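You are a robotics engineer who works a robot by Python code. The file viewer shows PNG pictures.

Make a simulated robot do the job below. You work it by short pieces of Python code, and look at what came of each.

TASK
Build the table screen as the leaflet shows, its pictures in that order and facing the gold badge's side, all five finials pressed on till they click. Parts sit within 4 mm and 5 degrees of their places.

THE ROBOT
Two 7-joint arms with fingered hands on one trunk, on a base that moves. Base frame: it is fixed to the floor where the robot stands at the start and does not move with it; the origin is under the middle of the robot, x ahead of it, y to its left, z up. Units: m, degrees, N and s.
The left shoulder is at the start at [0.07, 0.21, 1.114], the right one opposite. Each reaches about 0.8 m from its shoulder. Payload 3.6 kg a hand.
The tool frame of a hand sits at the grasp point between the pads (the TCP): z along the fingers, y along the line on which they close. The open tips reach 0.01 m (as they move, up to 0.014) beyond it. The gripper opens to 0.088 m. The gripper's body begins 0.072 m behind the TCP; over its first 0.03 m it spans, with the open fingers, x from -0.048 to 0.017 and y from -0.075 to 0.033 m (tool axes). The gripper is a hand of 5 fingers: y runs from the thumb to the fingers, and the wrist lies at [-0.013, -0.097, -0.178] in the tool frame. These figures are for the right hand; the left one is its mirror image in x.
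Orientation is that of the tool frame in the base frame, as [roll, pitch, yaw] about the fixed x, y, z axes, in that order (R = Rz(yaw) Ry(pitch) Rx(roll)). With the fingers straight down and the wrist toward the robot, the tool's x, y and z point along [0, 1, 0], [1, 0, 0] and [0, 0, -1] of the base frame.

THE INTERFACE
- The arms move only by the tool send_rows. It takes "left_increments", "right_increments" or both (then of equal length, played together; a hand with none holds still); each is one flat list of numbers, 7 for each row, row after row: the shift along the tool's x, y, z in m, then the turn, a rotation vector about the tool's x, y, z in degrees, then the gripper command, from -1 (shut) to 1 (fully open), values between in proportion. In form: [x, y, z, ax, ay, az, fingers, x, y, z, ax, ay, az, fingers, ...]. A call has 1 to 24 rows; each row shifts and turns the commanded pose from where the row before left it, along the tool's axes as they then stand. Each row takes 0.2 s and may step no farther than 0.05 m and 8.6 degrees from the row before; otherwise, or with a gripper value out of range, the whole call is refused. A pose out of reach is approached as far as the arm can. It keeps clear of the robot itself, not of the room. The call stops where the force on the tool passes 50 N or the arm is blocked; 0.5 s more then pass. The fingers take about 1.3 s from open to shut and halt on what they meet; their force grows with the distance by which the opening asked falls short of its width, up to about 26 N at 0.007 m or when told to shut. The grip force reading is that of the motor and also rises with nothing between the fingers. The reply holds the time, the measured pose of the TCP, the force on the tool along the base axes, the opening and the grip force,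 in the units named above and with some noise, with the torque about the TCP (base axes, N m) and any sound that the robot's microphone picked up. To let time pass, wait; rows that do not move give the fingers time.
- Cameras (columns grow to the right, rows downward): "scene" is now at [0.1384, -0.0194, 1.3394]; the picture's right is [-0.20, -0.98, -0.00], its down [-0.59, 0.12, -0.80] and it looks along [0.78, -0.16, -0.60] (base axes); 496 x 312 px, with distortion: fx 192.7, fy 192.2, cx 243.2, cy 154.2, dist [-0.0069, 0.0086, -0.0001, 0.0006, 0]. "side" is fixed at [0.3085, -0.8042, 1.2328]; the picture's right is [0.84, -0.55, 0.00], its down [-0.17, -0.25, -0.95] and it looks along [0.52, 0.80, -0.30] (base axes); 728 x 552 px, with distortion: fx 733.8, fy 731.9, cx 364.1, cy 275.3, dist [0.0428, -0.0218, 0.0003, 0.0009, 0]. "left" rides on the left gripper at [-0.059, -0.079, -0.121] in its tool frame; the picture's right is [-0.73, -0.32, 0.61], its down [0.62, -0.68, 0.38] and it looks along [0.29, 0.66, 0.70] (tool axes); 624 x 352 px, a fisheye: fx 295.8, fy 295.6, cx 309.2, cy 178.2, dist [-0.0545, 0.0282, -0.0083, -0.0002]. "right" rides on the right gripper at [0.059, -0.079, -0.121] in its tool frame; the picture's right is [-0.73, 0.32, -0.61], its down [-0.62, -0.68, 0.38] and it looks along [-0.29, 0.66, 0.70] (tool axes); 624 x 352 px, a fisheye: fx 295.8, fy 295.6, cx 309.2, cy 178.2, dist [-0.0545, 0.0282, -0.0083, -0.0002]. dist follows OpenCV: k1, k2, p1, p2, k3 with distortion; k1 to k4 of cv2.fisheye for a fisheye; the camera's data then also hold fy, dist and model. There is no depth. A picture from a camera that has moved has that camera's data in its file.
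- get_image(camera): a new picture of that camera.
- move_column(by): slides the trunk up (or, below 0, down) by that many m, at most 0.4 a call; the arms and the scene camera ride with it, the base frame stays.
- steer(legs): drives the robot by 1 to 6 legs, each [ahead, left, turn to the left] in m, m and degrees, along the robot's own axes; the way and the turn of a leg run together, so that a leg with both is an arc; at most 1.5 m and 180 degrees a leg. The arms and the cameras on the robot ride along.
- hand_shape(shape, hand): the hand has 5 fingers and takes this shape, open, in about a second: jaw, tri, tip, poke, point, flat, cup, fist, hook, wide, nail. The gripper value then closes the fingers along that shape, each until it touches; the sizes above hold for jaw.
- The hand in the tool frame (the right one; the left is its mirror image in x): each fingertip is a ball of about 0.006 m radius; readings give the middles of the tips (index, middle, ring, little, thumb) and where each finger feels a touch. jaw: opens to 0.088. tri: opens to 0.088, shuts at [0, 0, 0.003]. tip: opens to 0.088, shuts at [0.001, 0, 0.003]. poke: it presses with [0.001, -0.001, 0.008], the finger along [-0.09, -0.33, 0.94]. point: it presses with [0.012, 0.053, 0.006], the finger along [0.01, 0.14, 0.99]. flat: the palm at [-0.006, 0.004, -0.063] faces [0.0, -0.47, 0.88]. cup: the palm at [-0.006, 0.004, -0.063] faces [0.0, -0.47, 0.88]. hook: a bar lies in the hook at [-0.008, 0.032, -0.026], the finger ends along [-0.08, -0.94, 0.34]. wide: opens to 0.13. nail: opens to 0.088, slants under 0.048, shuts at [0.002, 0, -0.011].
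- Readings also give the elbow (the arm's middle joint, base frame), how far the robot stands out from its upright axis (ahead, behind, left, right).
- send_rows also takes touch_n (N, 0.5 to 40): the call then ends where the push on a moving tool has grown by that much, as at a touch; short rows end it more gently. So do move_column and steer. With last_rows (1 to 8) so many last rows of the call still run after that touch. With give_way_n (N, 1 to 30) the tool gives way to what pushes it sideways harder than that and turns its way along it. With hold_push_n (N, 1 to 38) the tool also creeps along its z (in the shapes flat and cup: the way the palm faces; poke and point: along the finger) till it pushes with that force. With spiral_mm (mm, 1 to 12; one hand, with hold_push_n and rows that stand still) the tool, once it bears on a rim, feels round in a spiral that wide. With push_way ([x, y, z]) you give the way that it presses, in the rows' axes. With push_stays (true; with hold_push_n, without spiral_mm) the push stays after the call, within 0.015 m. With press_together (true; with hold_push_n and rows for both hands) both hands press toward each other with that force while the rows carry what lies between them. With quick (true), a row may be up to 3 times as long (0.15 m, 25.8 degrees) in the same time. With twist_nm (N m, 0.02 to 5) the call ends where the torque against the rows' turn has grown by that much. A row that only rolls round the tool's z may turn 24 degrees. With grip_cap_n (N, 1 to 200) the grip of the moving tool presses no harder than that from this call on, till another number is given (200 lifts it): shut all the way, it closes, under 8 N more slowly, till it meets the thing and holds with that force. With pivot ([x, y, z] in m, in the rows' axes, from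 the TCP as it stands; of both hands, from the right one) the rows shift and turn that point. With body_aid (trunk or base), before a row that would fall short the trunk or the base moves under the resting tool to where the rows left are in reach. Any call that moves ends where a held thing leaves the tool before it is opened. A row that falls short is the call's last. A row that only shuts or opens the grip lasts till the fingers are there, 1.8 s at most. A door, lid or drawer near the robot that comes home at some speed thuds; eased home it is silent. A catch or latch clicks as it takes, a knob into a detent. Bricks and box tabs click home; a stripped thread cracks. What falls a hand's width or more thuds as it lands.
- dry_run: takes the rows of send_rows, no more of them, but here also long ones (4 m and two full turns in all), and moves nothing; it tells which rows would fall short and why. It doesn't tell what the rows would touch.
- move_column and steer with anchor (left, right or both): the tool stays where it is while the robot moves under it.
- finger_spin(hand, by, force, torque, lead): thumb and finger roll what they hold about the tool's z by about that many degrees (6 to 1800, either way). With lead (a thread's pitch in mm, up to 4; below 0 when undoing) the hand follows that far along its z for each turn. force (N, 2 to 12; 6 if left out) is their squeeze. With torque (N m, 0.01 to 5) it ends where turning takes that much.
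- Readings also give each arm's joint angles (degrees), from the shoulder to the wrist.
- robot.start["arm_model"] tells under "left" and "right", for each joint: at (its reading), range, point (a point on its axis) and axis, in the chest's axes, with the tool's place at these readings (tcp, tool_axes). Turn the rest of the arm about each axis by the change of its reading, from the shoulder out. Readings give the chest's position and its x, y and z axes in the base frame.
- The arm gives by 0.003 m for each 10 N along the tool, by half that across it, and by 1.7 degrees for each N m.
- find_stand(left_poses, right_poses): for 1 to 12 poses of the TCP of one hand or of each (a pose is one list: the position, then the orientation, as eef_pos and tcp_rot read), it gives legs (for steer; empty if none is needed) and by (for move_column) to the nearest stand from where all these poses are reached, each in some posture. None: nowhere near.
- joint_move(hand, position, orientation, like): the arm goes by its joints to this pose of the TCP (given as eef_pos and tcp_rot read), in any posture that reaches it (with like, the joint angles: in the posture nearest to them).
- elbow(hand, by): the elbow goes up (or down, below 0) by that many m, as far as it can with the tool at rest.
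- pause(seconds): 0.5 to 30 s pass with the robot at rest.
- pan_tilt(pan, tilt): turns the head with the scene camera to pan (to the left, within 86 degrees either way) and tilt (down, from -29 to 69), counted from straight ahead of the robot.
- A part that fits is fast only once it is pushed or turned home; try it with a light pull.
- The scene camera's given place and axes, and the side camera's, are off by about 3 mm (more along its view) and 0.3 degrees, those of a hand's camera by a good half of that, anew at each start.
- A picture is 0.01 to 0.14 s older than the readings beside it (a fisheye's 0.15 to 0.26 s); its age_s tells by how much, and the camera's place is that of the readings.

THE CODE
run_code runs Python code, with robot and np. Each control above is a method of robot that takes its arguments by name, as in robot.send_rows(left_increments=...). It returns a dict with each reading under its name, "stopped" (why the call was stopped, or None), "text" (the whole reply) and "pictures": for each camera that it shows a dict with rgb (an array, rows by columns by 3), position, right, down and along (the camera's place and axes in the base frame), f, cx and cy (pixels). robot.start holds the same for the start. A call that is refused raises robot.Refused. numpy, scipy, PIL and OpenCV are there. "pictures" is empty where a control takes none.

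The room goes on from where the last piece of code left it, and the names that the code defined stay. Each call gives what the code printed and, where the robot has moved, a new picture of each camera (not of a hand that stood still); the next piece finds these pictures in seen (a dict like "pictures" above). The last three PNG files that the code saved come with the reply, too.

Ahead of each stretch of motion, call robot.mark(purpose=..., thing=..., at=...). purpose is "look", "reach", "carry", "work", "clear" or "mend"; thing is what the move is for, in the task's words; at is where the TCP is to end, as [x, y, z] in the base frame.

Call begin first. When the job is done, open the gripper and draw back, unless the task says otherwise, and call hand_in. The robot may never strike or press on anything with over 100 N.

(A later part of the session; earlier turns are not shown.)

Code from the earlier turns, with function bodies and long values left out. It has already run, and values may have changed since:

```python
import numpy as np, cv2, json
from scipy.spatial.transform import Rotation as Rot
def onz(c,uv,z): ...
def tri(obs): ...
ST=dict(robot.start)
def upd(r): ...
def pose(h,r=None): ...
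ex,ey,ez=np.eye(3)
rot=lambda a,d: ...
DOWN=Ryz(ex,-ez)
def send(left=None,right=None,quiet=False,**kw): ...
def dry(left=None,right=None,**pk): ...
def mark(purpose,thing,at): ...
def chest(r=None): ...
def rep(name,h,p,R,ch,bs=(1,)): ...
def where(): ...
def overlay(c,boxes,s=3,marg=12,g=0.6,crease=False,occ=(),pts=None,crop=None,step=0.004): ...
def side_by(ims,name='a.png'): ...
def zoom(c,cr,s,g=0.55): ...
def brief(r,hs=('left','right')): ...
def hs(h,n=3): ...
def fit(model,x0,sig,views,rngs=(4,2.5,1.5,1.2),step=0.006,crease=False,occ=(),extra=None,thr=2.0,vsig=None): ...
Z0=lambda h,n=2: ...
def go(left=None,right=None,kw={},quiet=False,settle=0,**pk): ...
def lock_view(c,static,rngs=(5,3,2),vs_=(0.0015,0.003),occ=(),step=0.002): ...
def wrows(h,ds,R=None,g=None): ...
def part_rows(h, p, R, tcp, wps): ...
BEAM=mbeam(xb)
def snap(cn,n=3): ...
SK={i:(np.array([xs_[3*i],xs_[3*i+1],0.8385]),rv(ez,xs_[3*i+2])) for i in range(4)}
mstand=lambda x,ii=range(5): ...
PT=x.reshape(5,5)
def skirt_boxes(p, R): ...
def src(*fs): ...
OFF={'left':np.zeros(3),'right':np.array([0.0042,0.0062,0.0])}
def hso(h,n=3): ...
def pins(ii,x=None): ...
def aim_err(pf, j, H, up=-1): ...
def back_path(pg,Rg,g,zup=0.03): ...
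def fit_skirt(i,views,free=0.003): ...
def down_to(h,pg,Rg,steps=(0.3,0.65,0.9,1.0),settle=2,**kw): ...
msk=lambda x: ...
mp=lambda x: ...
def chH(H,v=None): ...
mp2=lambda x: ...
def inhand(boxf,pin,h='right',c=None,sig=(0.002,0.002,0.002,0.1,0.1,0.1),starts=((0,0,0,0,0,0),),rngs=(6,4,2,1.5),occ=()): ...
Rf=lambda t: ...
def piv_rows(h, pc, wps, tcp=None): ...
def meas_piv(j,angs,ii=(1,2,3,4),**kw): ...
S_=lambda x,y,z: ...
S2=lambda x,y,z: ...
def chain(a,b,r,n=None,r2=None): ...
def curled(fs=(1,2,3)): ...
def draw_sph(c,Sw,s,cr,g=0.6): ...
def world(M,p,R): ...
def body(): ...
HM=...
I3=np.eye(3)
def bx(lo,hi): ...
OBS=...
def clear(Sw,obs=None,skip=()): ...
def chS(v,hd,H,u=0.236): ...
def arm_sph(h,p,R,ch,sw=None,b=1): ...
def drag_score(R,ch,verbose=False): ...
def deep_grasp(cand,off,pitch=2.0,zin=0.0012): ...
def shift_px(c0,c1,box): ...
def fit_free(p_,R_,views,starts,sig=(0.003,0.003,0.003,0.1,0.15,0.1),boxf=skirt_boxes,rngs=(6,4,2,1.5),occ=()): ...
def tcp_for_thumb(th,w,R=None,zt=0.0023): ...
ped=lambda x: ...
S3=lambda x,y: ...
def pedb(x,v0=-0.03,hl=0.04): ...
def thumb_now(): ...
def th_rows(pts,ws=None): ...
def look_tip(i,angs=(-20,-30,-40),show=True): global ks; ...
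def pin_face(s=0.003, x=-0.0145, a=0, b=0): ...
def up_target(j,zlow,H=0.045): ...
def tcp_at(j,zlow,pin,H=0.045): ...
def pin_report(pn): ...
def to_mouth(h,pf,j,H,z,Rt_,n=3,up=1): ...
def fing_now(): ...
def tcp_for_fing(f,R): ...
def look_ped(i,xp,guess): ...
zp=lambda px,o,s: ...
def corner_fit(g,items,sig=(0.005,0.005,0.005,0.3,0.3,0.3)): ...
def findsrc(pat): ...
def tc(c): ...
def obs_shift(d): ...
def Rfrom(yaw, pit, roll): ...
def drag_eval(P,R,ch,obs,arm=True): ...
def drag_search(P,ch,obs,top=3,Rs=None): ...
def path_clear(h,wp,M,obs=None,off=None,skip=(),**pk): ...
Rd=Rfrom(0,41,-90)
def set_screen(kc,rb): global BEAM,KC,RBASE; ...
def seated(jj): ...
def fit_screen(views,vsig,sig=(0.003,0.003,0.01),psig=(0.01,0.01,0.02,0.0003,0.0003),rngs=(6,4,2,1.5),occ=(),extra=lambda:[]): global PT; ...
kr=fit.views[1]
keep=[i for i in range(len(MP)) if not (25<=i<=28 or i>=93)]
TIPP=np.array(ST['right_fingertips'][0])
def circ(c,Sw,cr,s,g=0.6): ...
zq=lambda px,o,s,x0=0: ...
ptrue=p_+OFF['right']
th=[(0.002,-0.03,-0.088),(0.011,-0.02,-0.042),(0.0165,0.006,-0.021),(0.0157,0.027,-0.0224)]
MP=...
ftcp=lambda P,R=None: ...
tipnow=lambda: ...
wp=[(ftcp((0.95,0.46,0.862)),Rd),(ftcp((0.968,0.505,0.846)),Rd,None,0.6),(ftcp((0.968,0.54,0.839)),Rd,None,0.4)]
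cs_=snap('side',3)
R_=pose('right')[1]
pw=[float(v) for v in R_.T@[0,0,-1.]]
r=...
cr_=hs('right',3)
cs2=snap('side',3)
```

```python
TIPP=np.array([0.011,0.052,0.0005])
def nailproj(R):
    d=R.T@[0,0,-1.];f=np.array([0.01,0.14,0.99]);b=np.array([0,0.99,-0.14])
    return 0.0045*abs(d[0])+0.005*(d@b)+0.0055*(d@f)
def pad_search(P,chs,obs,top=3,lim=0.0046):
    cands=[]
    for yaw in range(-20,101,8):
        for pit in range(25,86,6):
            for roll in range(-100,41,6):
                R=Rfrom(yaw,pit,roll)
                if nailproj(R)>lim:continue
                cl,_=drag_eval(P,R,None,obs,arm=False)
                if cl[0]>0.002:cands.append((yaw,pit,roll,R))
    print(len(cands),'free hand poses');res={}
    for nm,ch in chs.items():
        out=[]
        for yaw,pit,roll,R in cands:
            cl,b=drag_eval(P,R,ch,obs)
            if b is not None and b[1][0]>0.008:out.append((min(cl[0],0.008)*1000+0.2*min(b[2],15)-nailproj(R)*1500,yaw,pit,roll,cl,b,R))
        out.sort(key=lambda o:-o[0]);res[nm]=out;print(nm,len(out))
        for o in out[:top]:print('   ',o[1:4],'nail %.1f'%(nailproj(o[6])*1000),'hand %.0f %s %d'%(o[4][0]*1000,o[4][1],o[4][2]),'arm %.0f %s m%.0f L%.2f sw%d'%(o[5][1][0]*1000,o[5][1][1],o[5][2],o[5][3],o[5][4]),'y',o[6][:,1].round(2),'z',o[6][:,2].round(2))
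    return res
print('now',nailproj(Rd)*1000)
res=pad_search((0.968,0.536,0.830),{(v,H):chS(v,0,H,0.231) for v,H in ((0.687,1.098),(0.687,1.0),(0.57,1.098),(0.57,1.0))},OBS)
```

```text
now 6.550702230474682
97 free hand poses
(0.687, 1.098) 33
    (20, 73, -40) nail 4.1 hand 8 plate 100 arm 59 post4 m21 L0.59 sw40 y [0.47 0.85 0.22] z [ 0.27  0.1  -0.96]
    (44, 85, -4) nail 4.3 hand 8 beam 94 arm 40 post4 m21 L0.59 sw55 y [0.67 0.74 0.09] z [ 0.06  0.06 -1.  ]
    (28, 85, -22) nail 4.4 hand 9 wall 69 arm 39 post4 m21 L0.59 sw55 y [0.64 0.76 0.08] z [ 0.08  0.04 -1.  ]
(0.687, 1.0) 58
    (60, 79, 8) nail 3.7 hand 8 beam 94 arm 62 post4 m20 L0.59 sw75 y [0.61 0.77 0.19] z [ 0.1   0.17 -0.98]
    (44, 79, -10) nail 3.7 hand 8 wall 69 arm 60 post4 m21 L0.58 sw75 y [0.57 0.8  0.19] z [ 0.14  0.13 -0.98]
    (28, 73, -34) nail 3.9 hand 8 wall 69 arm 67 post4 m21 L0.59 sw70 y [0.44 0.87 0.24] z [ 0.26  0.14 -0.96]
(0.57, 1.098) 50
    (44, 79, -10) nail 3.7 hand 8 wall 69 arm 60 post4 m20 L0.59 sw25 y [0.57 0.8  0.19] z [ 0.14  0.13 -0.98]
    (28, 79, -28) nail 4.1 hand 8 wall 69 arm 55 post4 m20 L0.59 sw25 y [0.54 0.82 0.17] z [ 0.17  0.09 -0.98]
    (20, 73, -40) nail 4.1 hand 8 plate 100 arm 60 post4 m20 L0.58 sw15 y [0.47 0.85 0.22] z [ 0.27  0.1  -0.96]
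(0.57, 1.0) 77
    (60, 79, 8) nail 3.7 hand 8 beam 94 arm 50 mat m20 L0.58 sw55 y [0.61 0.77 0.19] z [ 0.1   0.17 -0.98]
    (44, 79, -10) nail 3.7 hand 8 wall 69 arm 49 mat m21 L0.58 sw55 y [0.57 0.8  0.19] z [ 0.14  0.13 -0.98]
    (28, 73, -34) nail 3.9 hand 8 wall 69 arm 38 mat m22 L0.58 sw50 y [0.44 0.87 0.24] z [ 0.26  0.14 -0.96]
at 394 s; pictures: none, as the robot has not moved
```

```python
Rn=Rfrom(44,78,-10);chN=chS(0.687,0,1.008,0.231)
rep('left','left',*pose('left'),chN,bs=(0,1));a=arm_sph('left',*pose('left'),chN);print(clear(a[0]))
def Rpad(yaw,lean=13,side=0): return rot(ez,yaw)@rot(ey,-lean)@rot(ex,side)@DOWN
print(Rn.round(2),nailproj(Rn))
for P,yaws in (((0.968,0.538,0.83),(50,54,58)),((0.96,0.49,0.83),(35,45,54)),((0.955,0.44,0.83),(10,20,30,40)),((0.94,0.415,0.83),(0,10,20,30)),((0.90,0.408,0.83),(0,10,20)),((0.78,0.408,0.83),(0,10,20)),((0.70,0.43,0.83),(0,10,20))):
    for yw in yaws:
        R=Rpad(yw);cl,b=drag_eval(P,R,chN,OBS)
        print(P,yw,'nail %.1f'%(nailproj(R)*1000),'hand %.0f %s %d'%(cl[0]*1000,cl[1],cl[2]),None if b is None else 'arm %.0f %s m%.0f L%.2f sw%d'%(b[1][0]*1000,b[1][1],b[2],b[3],b[4]))
```

```text
left L0.52 |+ sw 105..120 b115 m8 q153 39 -135 71 -62 73 -158 |- sw 105..120 b115 m8 q153 39 -135 71 118 -73 22
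(np.float64(0.058478349922876975), 'shelf', np.int64(0))
[[-0.81  0.57  0.15]
 [ 0.59  0.79  0.14]
 [-0.04  0.2  -0.98]] 0.003634574327503379
(0.968, 0.538, 0.83) 50 nail 3.3 hand 5 beam 94 arm 54 mat m21 L0.58 sw60
(0.968, 0.538, 0.83) 54 nail 3.3 hand 8 plate 100 arm 64 post4 m20 L0.59 sw70
(0.968, 0.538, 0.83) 58 nail 3.3 hand 4 wall 69 None
(0.96, 0.49, 0.83) 35 nail 3.3 hand -4 beam 97 None
(0.96, 0.49, 0.83) 45 nail 3.3 hand 4 plate 100 arm 45 mat m21 L0.56 sw60
(0.96, 0.49, 0.83) 54 nail 3.3 hand 4 plate 100 arm 93 mat m20 L0.59 sw85
(0.955, 0.44, 0.83) 10 nail 3.3 hand 8 plate 100 arm 37 mat m28 L0.49 sw70
(0.955, 0.44, 0.83) 20 nail 3.3 hand 10 table 100 arm 42 mat m32 L0.50 sw70
(0.955, 0.44, 0.83) 30 nail 3.3 hand 10 table 100 arm 37 mat m29 L0.53 sw65
(0.955, 0.44, 0.83) 40 nail 3.3 hand 10 table 100 arm 41 mat m22 L0.56 sw60
(0.94, 0.415, 0.83) 0 nail 3.3 hand 10 table 100 arm 34 mat m22 L0.46 sw70
(0.94, 0.415, 0.83) 10 nail 3.3 hand 10 table 100 arm 39 mat m28 L0.48 sw70
(0.94, 0.415, 0.83) 20 nail 3.3 hand 10 table 100 arm 43 mat m31 L0.50 sw70
(0.94, 0.415, 0.83) 30 nail 3.3 hand 8 pics 63 arm 36 mat m28 L0.52 sw65
(0.9, 0.408, 0.83) 0 nail 3.3 hand 10 table 100 arm 53 table m21 L0.43 sw75
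(0.9, 0.408, 0.83) 10 nail 3.3 hand 10 table 100 arm 41 table m26 L0.44 sw70
(0.9, 0.408, 0.83) 20 nail 3.3 hand 7 pics 63 arm 31 table m26 L0.46 sw65
(0.78, 0.408, 0.83) 0 nail 3.3 hand 10 table 100 arm 91 mat m15 L0.31 sw80
(0.78, 0.408, 0.83) 10 nail 3.3 hand 10 table 100 arm 73 table m19 L0.33 sw70
(0.78, 0.408, 0.83) 20 nail 3.3 hand 10 table 100 arm 62 table m21 L0.35 sw65
(0.7, 0.43, 0.83) 0 nail 3.3 hand 10 table 100 None
(0.7, 0.43, 0.83) 10 nail 3.3 hand 10 table 100 None
(0.7, 0.43, 0.83) 20 nail 3.3 hand 10 table 100 arm 70 table m6 L0.27 sw55
at 394 s; pictures: none, as the robot has not moved
```

```python
Rn=Rfrom(44,78,-10);TIPP=np.array([0.011,0.052,0.0005])
mark('mend','skirt',ftcp((0.968,0.538,0.83),Rn))
r=send(right=wrows('right',[[0.002,0,0.006],[0.003,0,0.006]]),quiet=True)
r=upd(robot.move_column(by=-0.088,anchor='both'));brief(r);where()
p0,R0=pose('right');t0_=p0+OFF['right']+R0@TIPP
mid=lambda a:Rot.from_rotvec(Rot.from_matrix(Rn@R0.T).as_rotvec()*a).as_matrix()@R0
wp=[(ftcp(t0_+(np.array([0.968,0.538,0.842])-t0_)*a,mid(a)),mid(a)) for a in (0.25,0.5,0.75,1)]
path_clear('right',wp,MP,wmax=6);dry(right=wp,wmax=6)
```

```text
t=397.2 stop=None
 l p=[0.7963 1.0013 1.1522] y=[0.999 0.052 0.   ] z=[ 0.    -0.003 -1.   ] F=[-0.1 -0.3  0.3] w=0.0381 gf=0  el=[0.45 1.1  1.2 ] q=144 45 -116 73 104 -81 27
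 r p=[0.9712 0.4699 0.8491] y=[-0.001  1.    -0.002] z=[ 0.756 -0.001 -0.655] F=[-0.3  1.3  0.4] w=0.0000 gf=0  el=[0.55 0.31 0.98] q=81 40 -79 59 117 -41 -106
robot [0.2312 0.6867] hd 0.1 chest [0.2361 0.6909 1.0133] [0.744, 0.267, 0.48, 0.45]
12 rows 18post4/m41 18post4/m41 20post4/m40 20beam/m39 19beam/m39 17beam/m38 16beam/m36 14wall/m34 12wall/m33 11wall/m33 10wall/m31 9wall/m29 9wall/m29
12 rows: every row is in reach
right fingertips at the last pose, as now bent (base frame): [[1.084, 0.223, 0.839], [1.04, 0.169, 0.875], [1.046, 0.157, 0.879], [1.051, 0.148, 0.883], [1.056, 0.208, 0.855]]
at 397 s; pictures: scene, right, side
```

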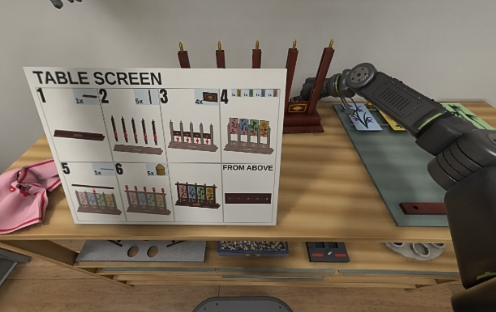

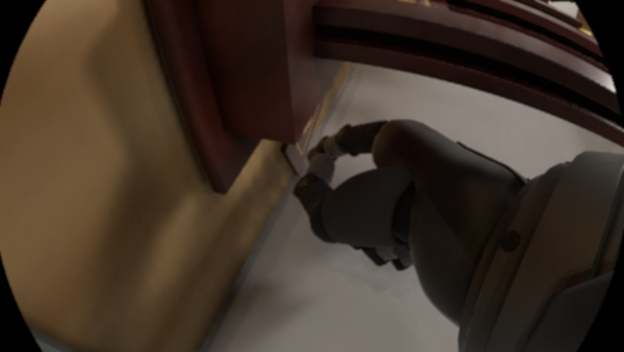

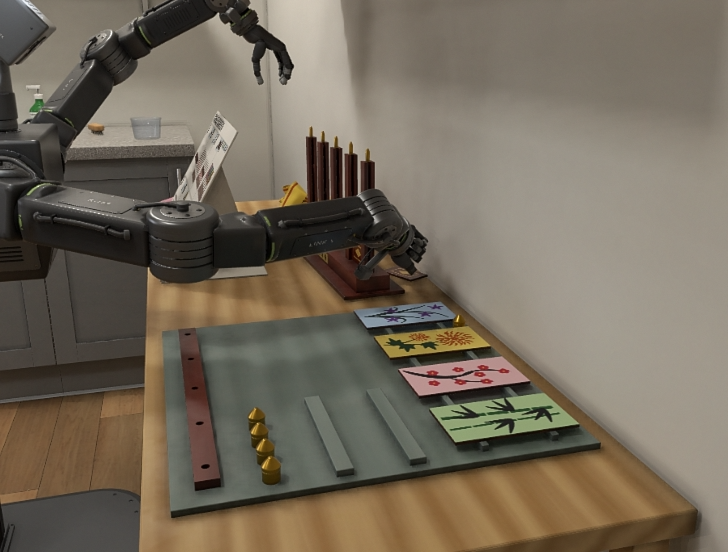

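```python
r=go(right=wp,wmax=6,settle=2);print(tipnow(),ST['right_fingertips'])
cr_=hso('right');cs_=snap('side',3)
k=lock_view(cr_,mstand(PT.ravel())+BEAM,rngs=(8,5,3,2),vs_=(0.004,0.004),occ=pins(range(5)));print(fit.info,(k['position']-cr_['raw'])*1000);OFF['right']=k['position']-cr_['raw']
side_by([circ(cs_,[[*tipnow(),0.006]],(340,210,450,310),7),overlay(k,mstand(PT.ravel())+BEAM+skirt_boxes(*SK[3]),s=2.5,crop=(100,0,480,300))],'a.png');print(tipnow())
```

```text
t=400.0 stop=None
 r p=[0.9469 0.4889 0.829 ] y=[0.571 0.795 0.204] z=[ 0.148  0.145 -0.978] F=[ 0.6 -0.8 -0.3] w=0.0000 gf=0  el=[0.58 0.35 0.99] q=85 31 -83 43 121 -54 -56
 {'right_mean force': [0.22, 0.33, 0.0]}
[0.9685 0.5387 0.8422] [[0.0116, 0.0525, -0.0005], [-0.0086, -0.0061, -0.048], [-0.0209, -0.0081, -0.0513], [-0.0312, -0.0073, -0.0561], [0.0144, 0.0262, -0.0215]]
[(436, 0.23)] [ 2.5297  1.762  -0.6003]
[0.97   0.5392 0.8392]
at 400 s; pictures: scene, right, side, a.png
```

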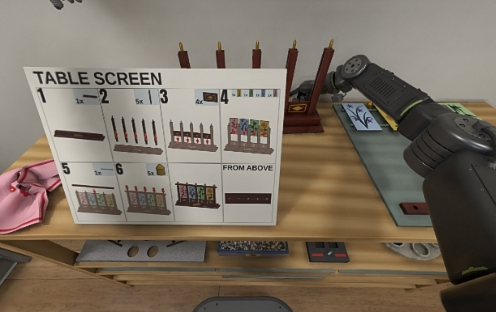

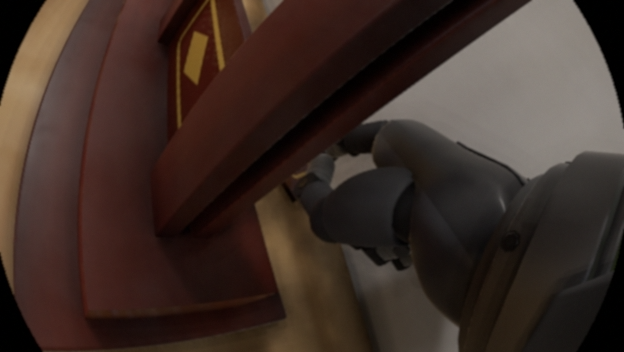

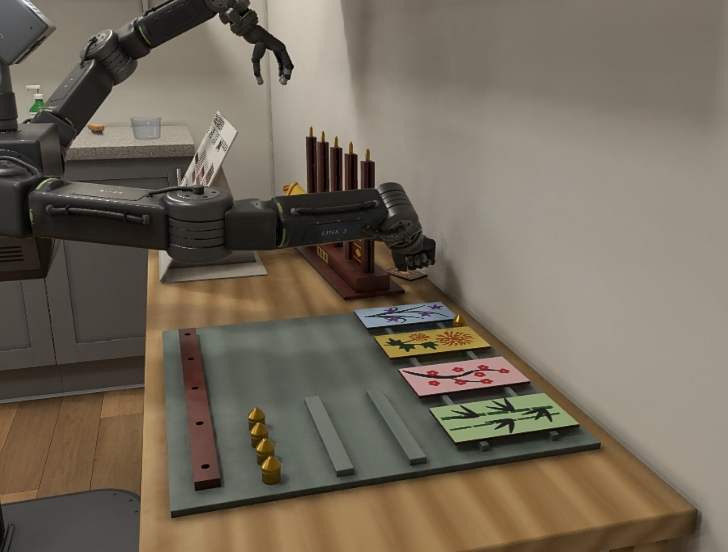

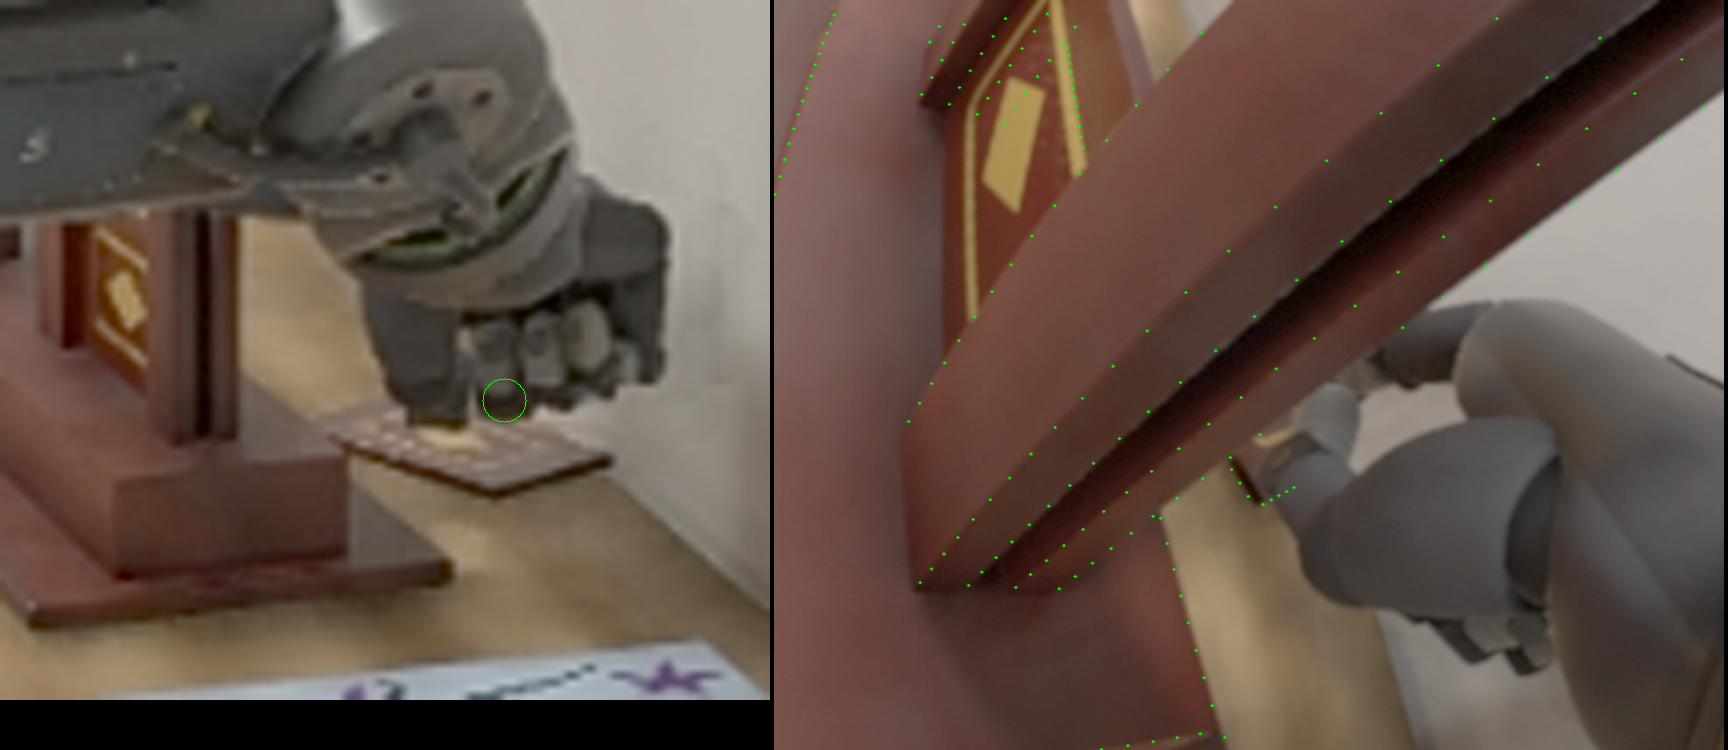

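```python
r=send(right=wrows('right',[[-0.001,0,-0.003]]*2+[[0,0,-0.0015]]*6),touch_n=1.5);print(tipnow(),ST['right_fingertips'][0])
R_=pose('right')[1];pw=[float(v) for v in R_.T@[0,0,-1.]]
if r['stopped']:
    r=send(right=Z0('right',2)+wrows('right',[[-0.0003,-0.003,0]]*5)+Z0('right',2),hold_push_n=3,push_way=pw);print(tipnow(),ST['right_fingertips'][0])
cr_=hs('right',3);cs2=snap('side',3)
side_by([circ(cs_,[[*tipnow(),0.006]],(340,220,450,310),8),circ(cs2,[[*tipnow(),0.006]],(340,220,450,310),8)],'a.png')
```

```text
t=402.0 stop=stopped in row 8 (right hand): the force on the tool changed by as much as was asked; the commanded pose now lies on the row's line, as far along as the tool got
 r p=[0.9465 0.4893 0.8187] y=[0.571 0.795 0.206] z=[ 0.149  0.146 -0.978] F=[0.  0.  0.7] w=0.0805 gf=0 x---- el=[0.58 0.35 0.98] q=83 32 -83 44 120 -54 -56
 {'stopped in row 8 (right hand)': "the force on the tool changed by as much as was asked; the commanded pose now lies on the row's line, as far along as the tool got"}
[0.9701 0.5397 0.8296] [0.0112, 0.053, -0.001]
t=404.2 stop=None
 r p=[0.9415 0.4735 0.8174] y=[0.569 0.796 0.208] z=[ 0.15   0.148 -0.978] F=[0.4 0.4 2.8] w=0.0000 gf=0 x---- el=[0.58 0.34 0.98] q=83 33 -82 43 121 -55 -58
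 {'right_mean force': [0.92, 0.43, 2.45]}
[0.9651 0.5247 0.8272] [0.0116, 0.0535, 0.0003]
at 404 s; pictures: scene, right, side, a.png
```

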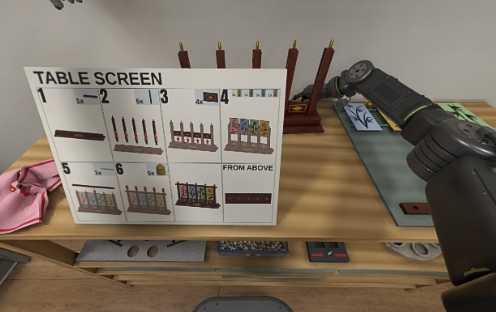

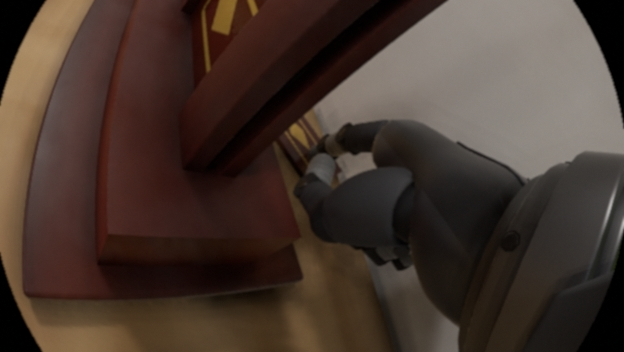

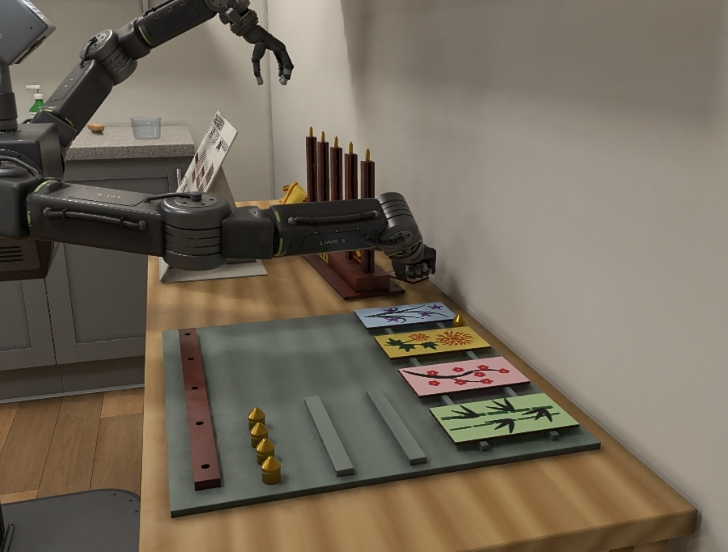

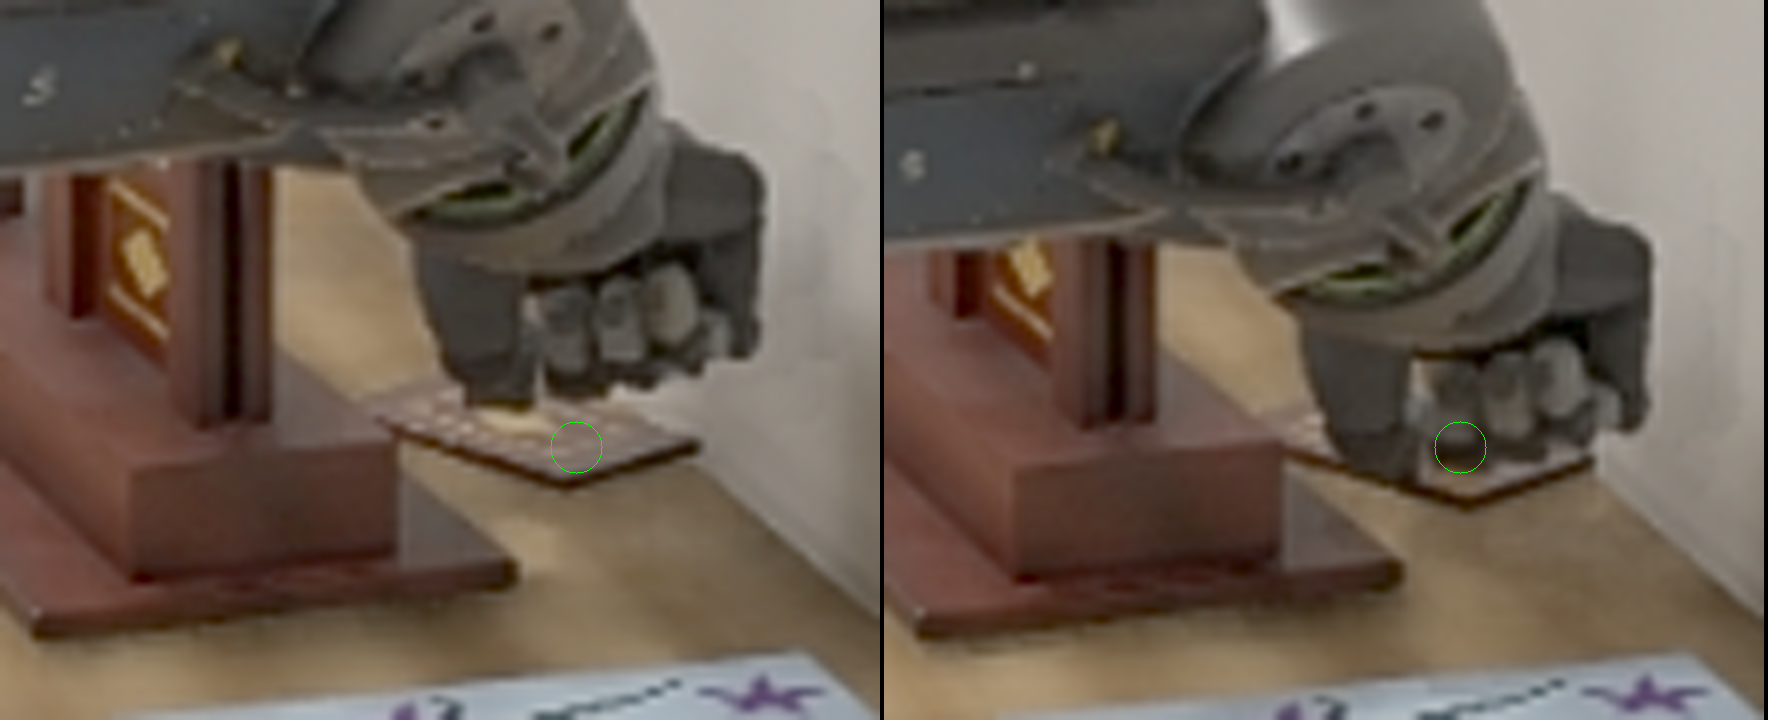

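```python
def drag_rows(pts,h='right'):
    # pts: (u,v,total yaw change,rows); the finger tip stays at its height
    p,R=pose(h);t=p+OFF[h]+R@TIPP*([1,1,1] if h=='right' else [-1,1,1]);t=tipnow()
    return part_rows(h,t,I3,(p+OFF[h],R),[(np.array([u,v,t[2]]),rot(ez,a),n) for u,v,a,n in pts])
pts=[(0.968,0.50,0,4),(0.968,0.46,-6,6),(0.962,0.432,-20,5),(0.945,0.414,-32,4),(0.925,0.409,-38,3)]
p_,R_=pose('right')
for u,v,a,n in pts:
    cl,b=drag_eval((u,v,0.828),rot(ez,a)@R_,chest(),OBS);print(u,v,a,'hand %.0f %s %d'%(cl[0]*1000,cl[1],cl[2]),None if b is None else 'arm %.0f %s m%.0f L%.2f sw%d'%(b[1][0]*1000,b[1][1],b[2],b[3],b[4]))
mark('mend','skirt',ftcp((0.78,0.41,0.83),Rn))
r=send(right=drag_rows(pts)+Z0('right',2),hold_push_n=3,push_way=pw);print(tipnow())
cr_=hs('right',3);cs2=snap('side',3)
side_by([circ(cs2,[[*tipnow(),0.006]],(330,230,460,330),7),zoom(cr_,(160,60,460,320),3)],'a.png')
```

```text
0.968 0.5 0 hand 5 plate 100 None
0.968 0.46 -6 hand 9 table 100 arm 77 mat m21 L0.58 sw70
0.962 0.432 -20 hand 9 table 100 arm 39 mat m25 L0.55 sw60
0.945 0.414 -32 hand 9 table 100 arm 34 mat m28 L0.50 sw65
0.925 0.409 -38 hand 9 table 100 arm 32 mat m26 L0.47 sw65
t=409.5 stop=None
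 r p=[0.8763 0.3812 0.8138] y=[0.938 0.269 0.218] z=[ 0.218  0.029 -0.975] F=[1.6 0.3 4.5] w=0.0805 gf=0 x---- el=[0.48 0.23 1.01] q=89 61 -97 89 71 -35 22
 {'right_mean force': [1.58, 0.21, 3.47]}
[0.923  0.4072 0.8243]
at 410 s; pictures: scene, right, side, a.png
```

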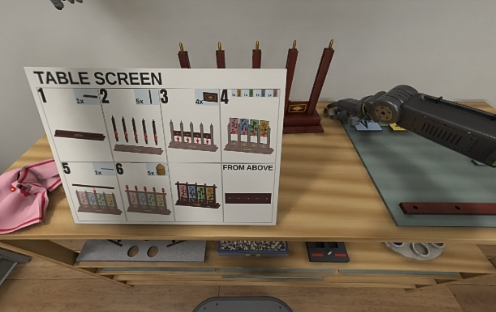

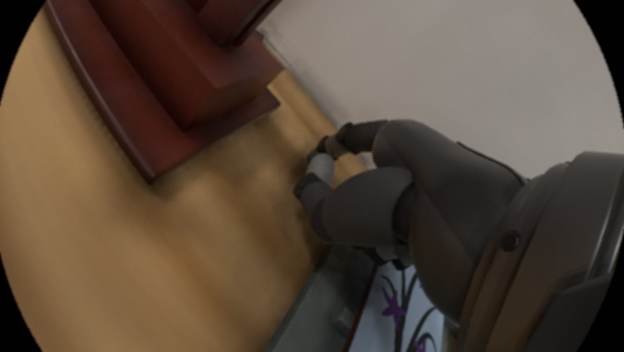

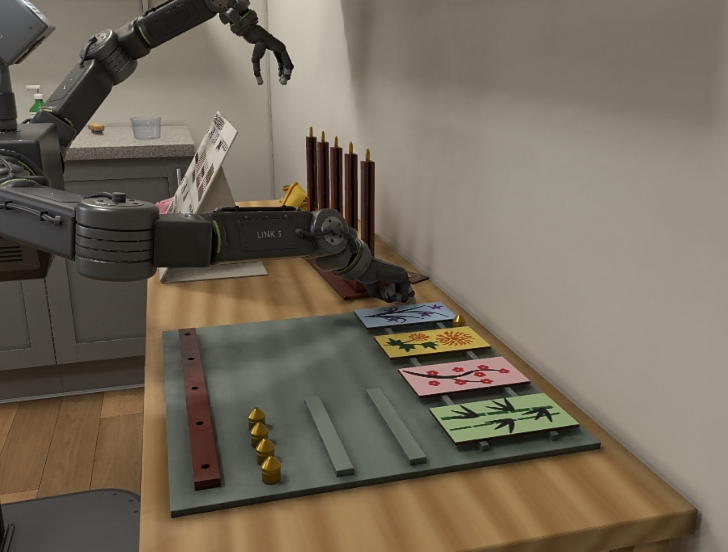

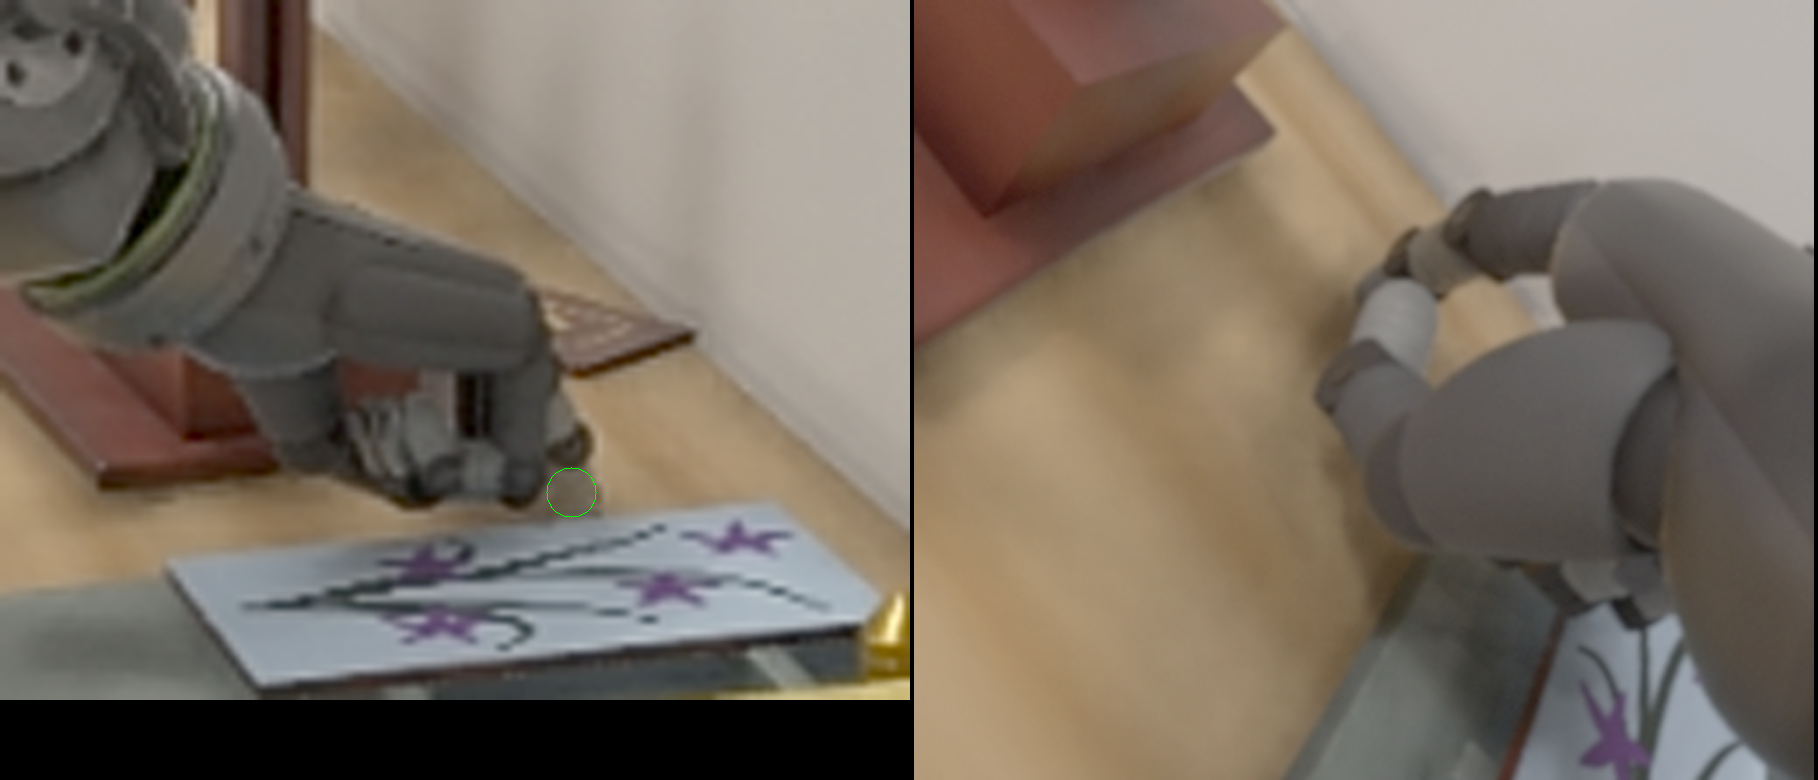

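```python
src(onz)
cs2=snap('side',8);side_by([zoom(cs2,(385,255,445,300),16,0.7),zoom(hs('right',6),(230,0,330,100),7,0.6)],'a.png')
for px in ((692,337),(578,371)):print(onz(cs2,zq(px,(330,230),7),0.8225))
print([ (SK[3][0]+SK[3][1]@[a,b,0]).round(4) for a,b in ((0.0225,-0.038),(-0.0225,-0.038))],[onz(cs_,zq(px,(340,220),8),0.8225) for px in ((697,445),(568,485))])
```

```text
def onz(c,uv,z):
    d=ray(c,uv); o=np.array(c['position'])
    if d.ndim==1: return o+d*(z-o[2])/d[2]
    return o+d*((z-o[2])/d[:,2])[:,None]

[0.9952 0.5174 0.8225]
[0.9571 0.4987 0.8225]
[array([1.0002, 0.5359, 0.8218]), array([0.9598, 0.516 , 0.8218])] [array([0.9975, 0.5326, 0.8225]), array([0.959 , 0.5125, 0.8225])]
at 410 s; pictures: a.png
```

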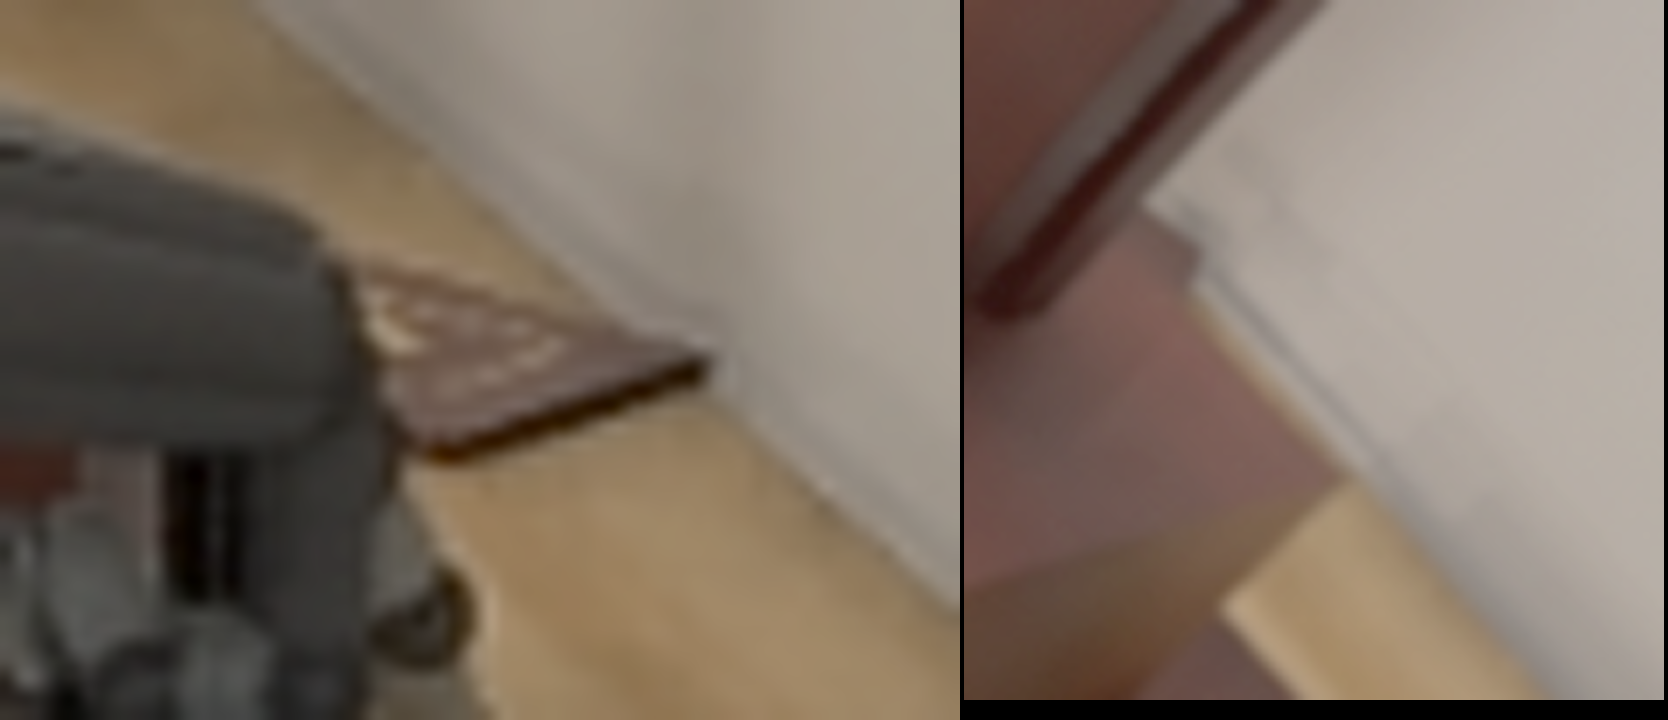

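```python
SK[3]=(SK[3][0]+[-0.0022,-0.0145,0],SK[3][1]);p_,R_=pose('right')
OFF['right']=np.array([0.002,0.001,0.0005])
back=[((0.928,0.41,0.842),R_,0.7),((0.962,0.44,0.844),rot(ez,-16)@Rn,1),((0.969,0.48,0.843),rot(ez,-3)@Rn,1),((0.9665,0.533,0.839),Rn,0.5)]
wp=[(ftcp(P,R),R,None,s) for P,R,s in back];path_clear('right',wp,MP)
mark('mend','skirt',ftcp((0.9665,0.533,0.83),Rn))
r=go(right=wp,settle=2,wmax=7);print(tipnow())
cr_=hso('right');cs_=snap('side',3)
k=lock_view(cr_,mstand(PT.ravel())+BEAM,rngs=(8,5,3,2),vs_=(0.004,0.004),occ=pins(range(5)));print(fit.info,(k['position']-cr_['raw'])*1000);OFF['right']=k['position']-cr_['raw']
side_by([overlay(cs_,skirt_boxes(*SK[3]),s=7,crop=(340,210,450,310)),overlay(k,mstand(PT.ravel())+BEAM+skirt_boxes(*SK[3]),s=2.5,crop=(100,0,480,300))],'a.png');print(tipnow())
```

```text
9 rows 5table/m46 12table/m46 23table/m46 24table/m45 25table/m40 21wall/m33 12wall/m27 11wall/m27 9beam/m28 9beam/m29
t=412.0 stop=None
 r p=[0.9429 0.4842 0.824 ] y=[0.572 0.797 0.192] z=[ 0.135  0.14  -0.981] F=[-0.2  0.6  0.6] w=0.0000 gf=0  el=[0.58 0.35 0.99] q=84 32 -81 43 118 -56 -55
 {'right_mean force': [-0.01, -0.07, -0.29]}
[0.9658 0.5339 0.8334]
[(443, 0.28)] [ 3.5243  2.3133 -0.2971]
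[0.9673 0.5352 0.8326]
at 412 s; pictures: scene, right, side, a.png
```

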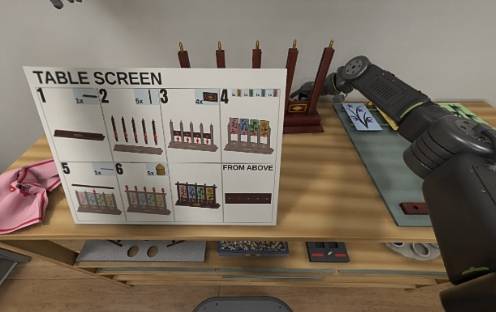

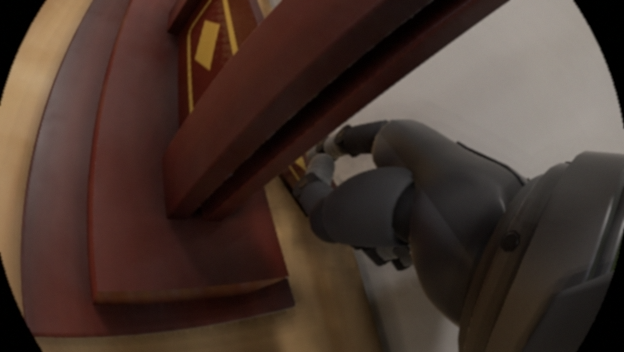

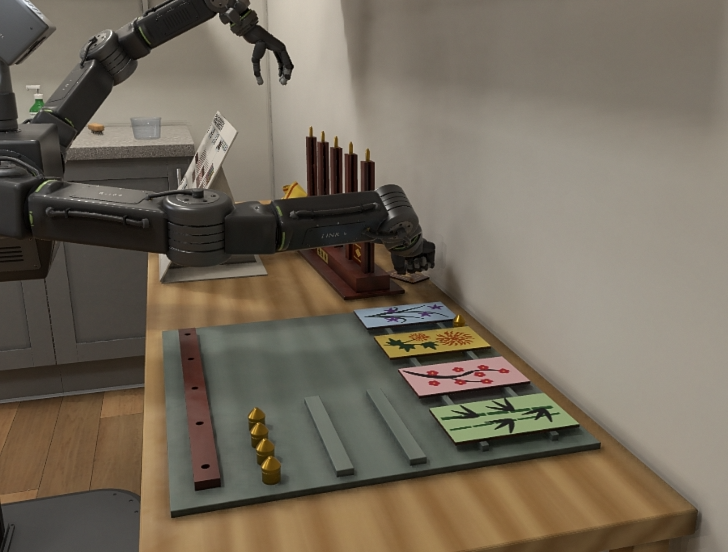

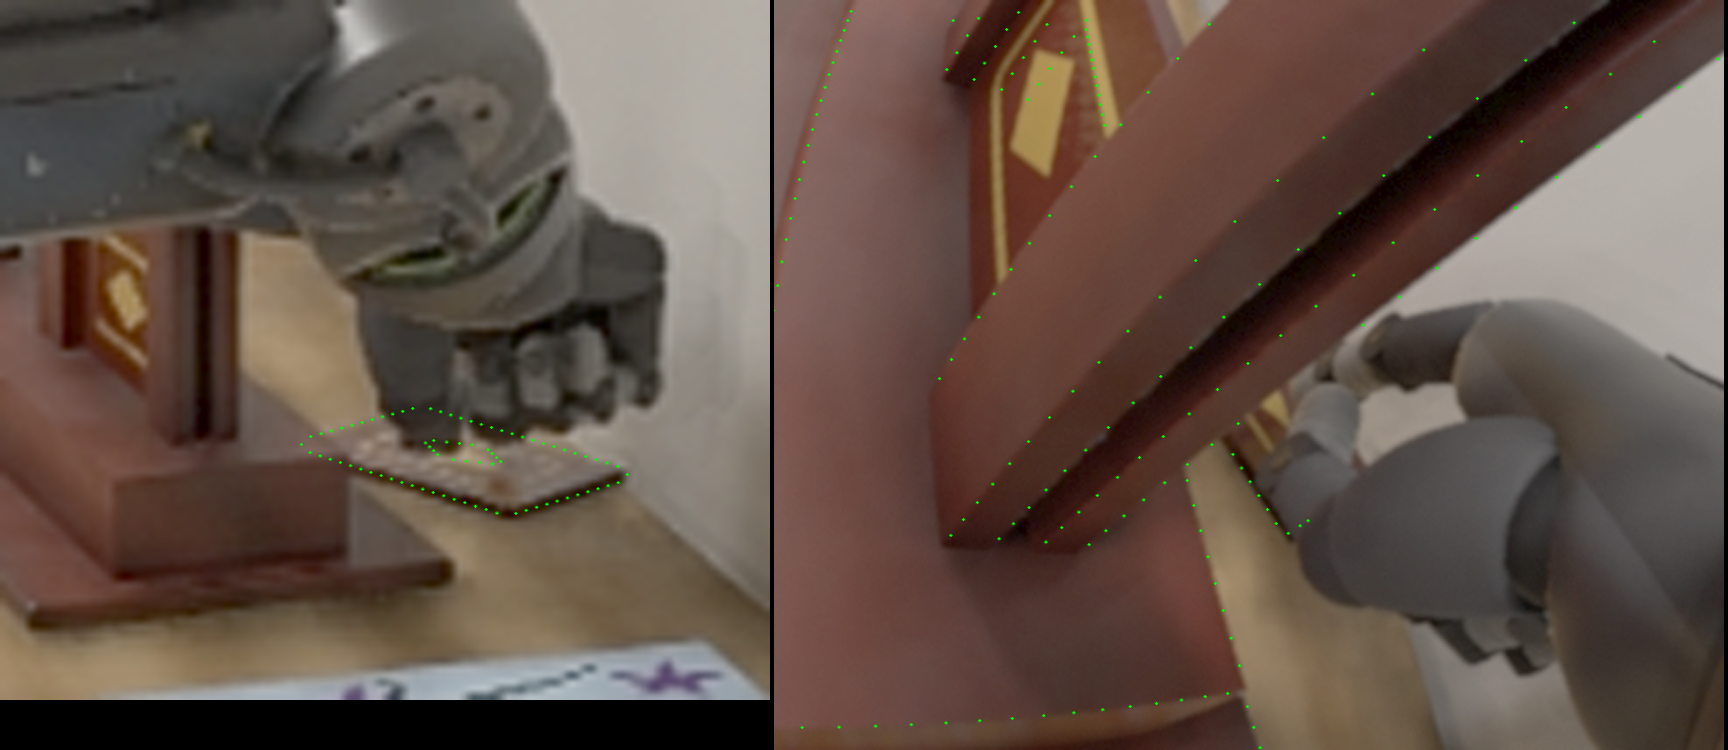

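```python
R_=pose('right')[1];pw=[float(v) for v in R_.T@[0,0,-1.]]
r=send(right=wrows('right',[[-0.0005,0,-0.0015]]*2)+Z0('right',4)+wrows('right',[[-0.0006,-0.003,0]]*4+[[-0.0002,-0.003,0]]*4),hold_push_n=3,push_way=pw);print(tipnow(),ST['right_fingertips'][0])
cr_=hs('right',3);cs2=snap('side',3)
side_by([overlay(cs2,skirt_boxes(*SK[3]),s=9,crop=(360,230,450,310)),zoom(cr_,(220,80,400,240),4.5)],'a.png')
```

```text
t=415.3 stop=None
 r p=[0.9385 0.4622 0.8158] y=[0.573 0.795 0.199] z=[ 0.14   0.145 -0.98 ] F=[0.5 1.4 4.4] w=0.0000 gf=0 x---- el=[0.57 0.34 0.98] q=82 34 -79 42 119 -57 -58
[0.964  0.515  0.8263] [0.0117, 0.0548, -0.0002]
at 415 s; pictures: scene, right, side, a.png
```

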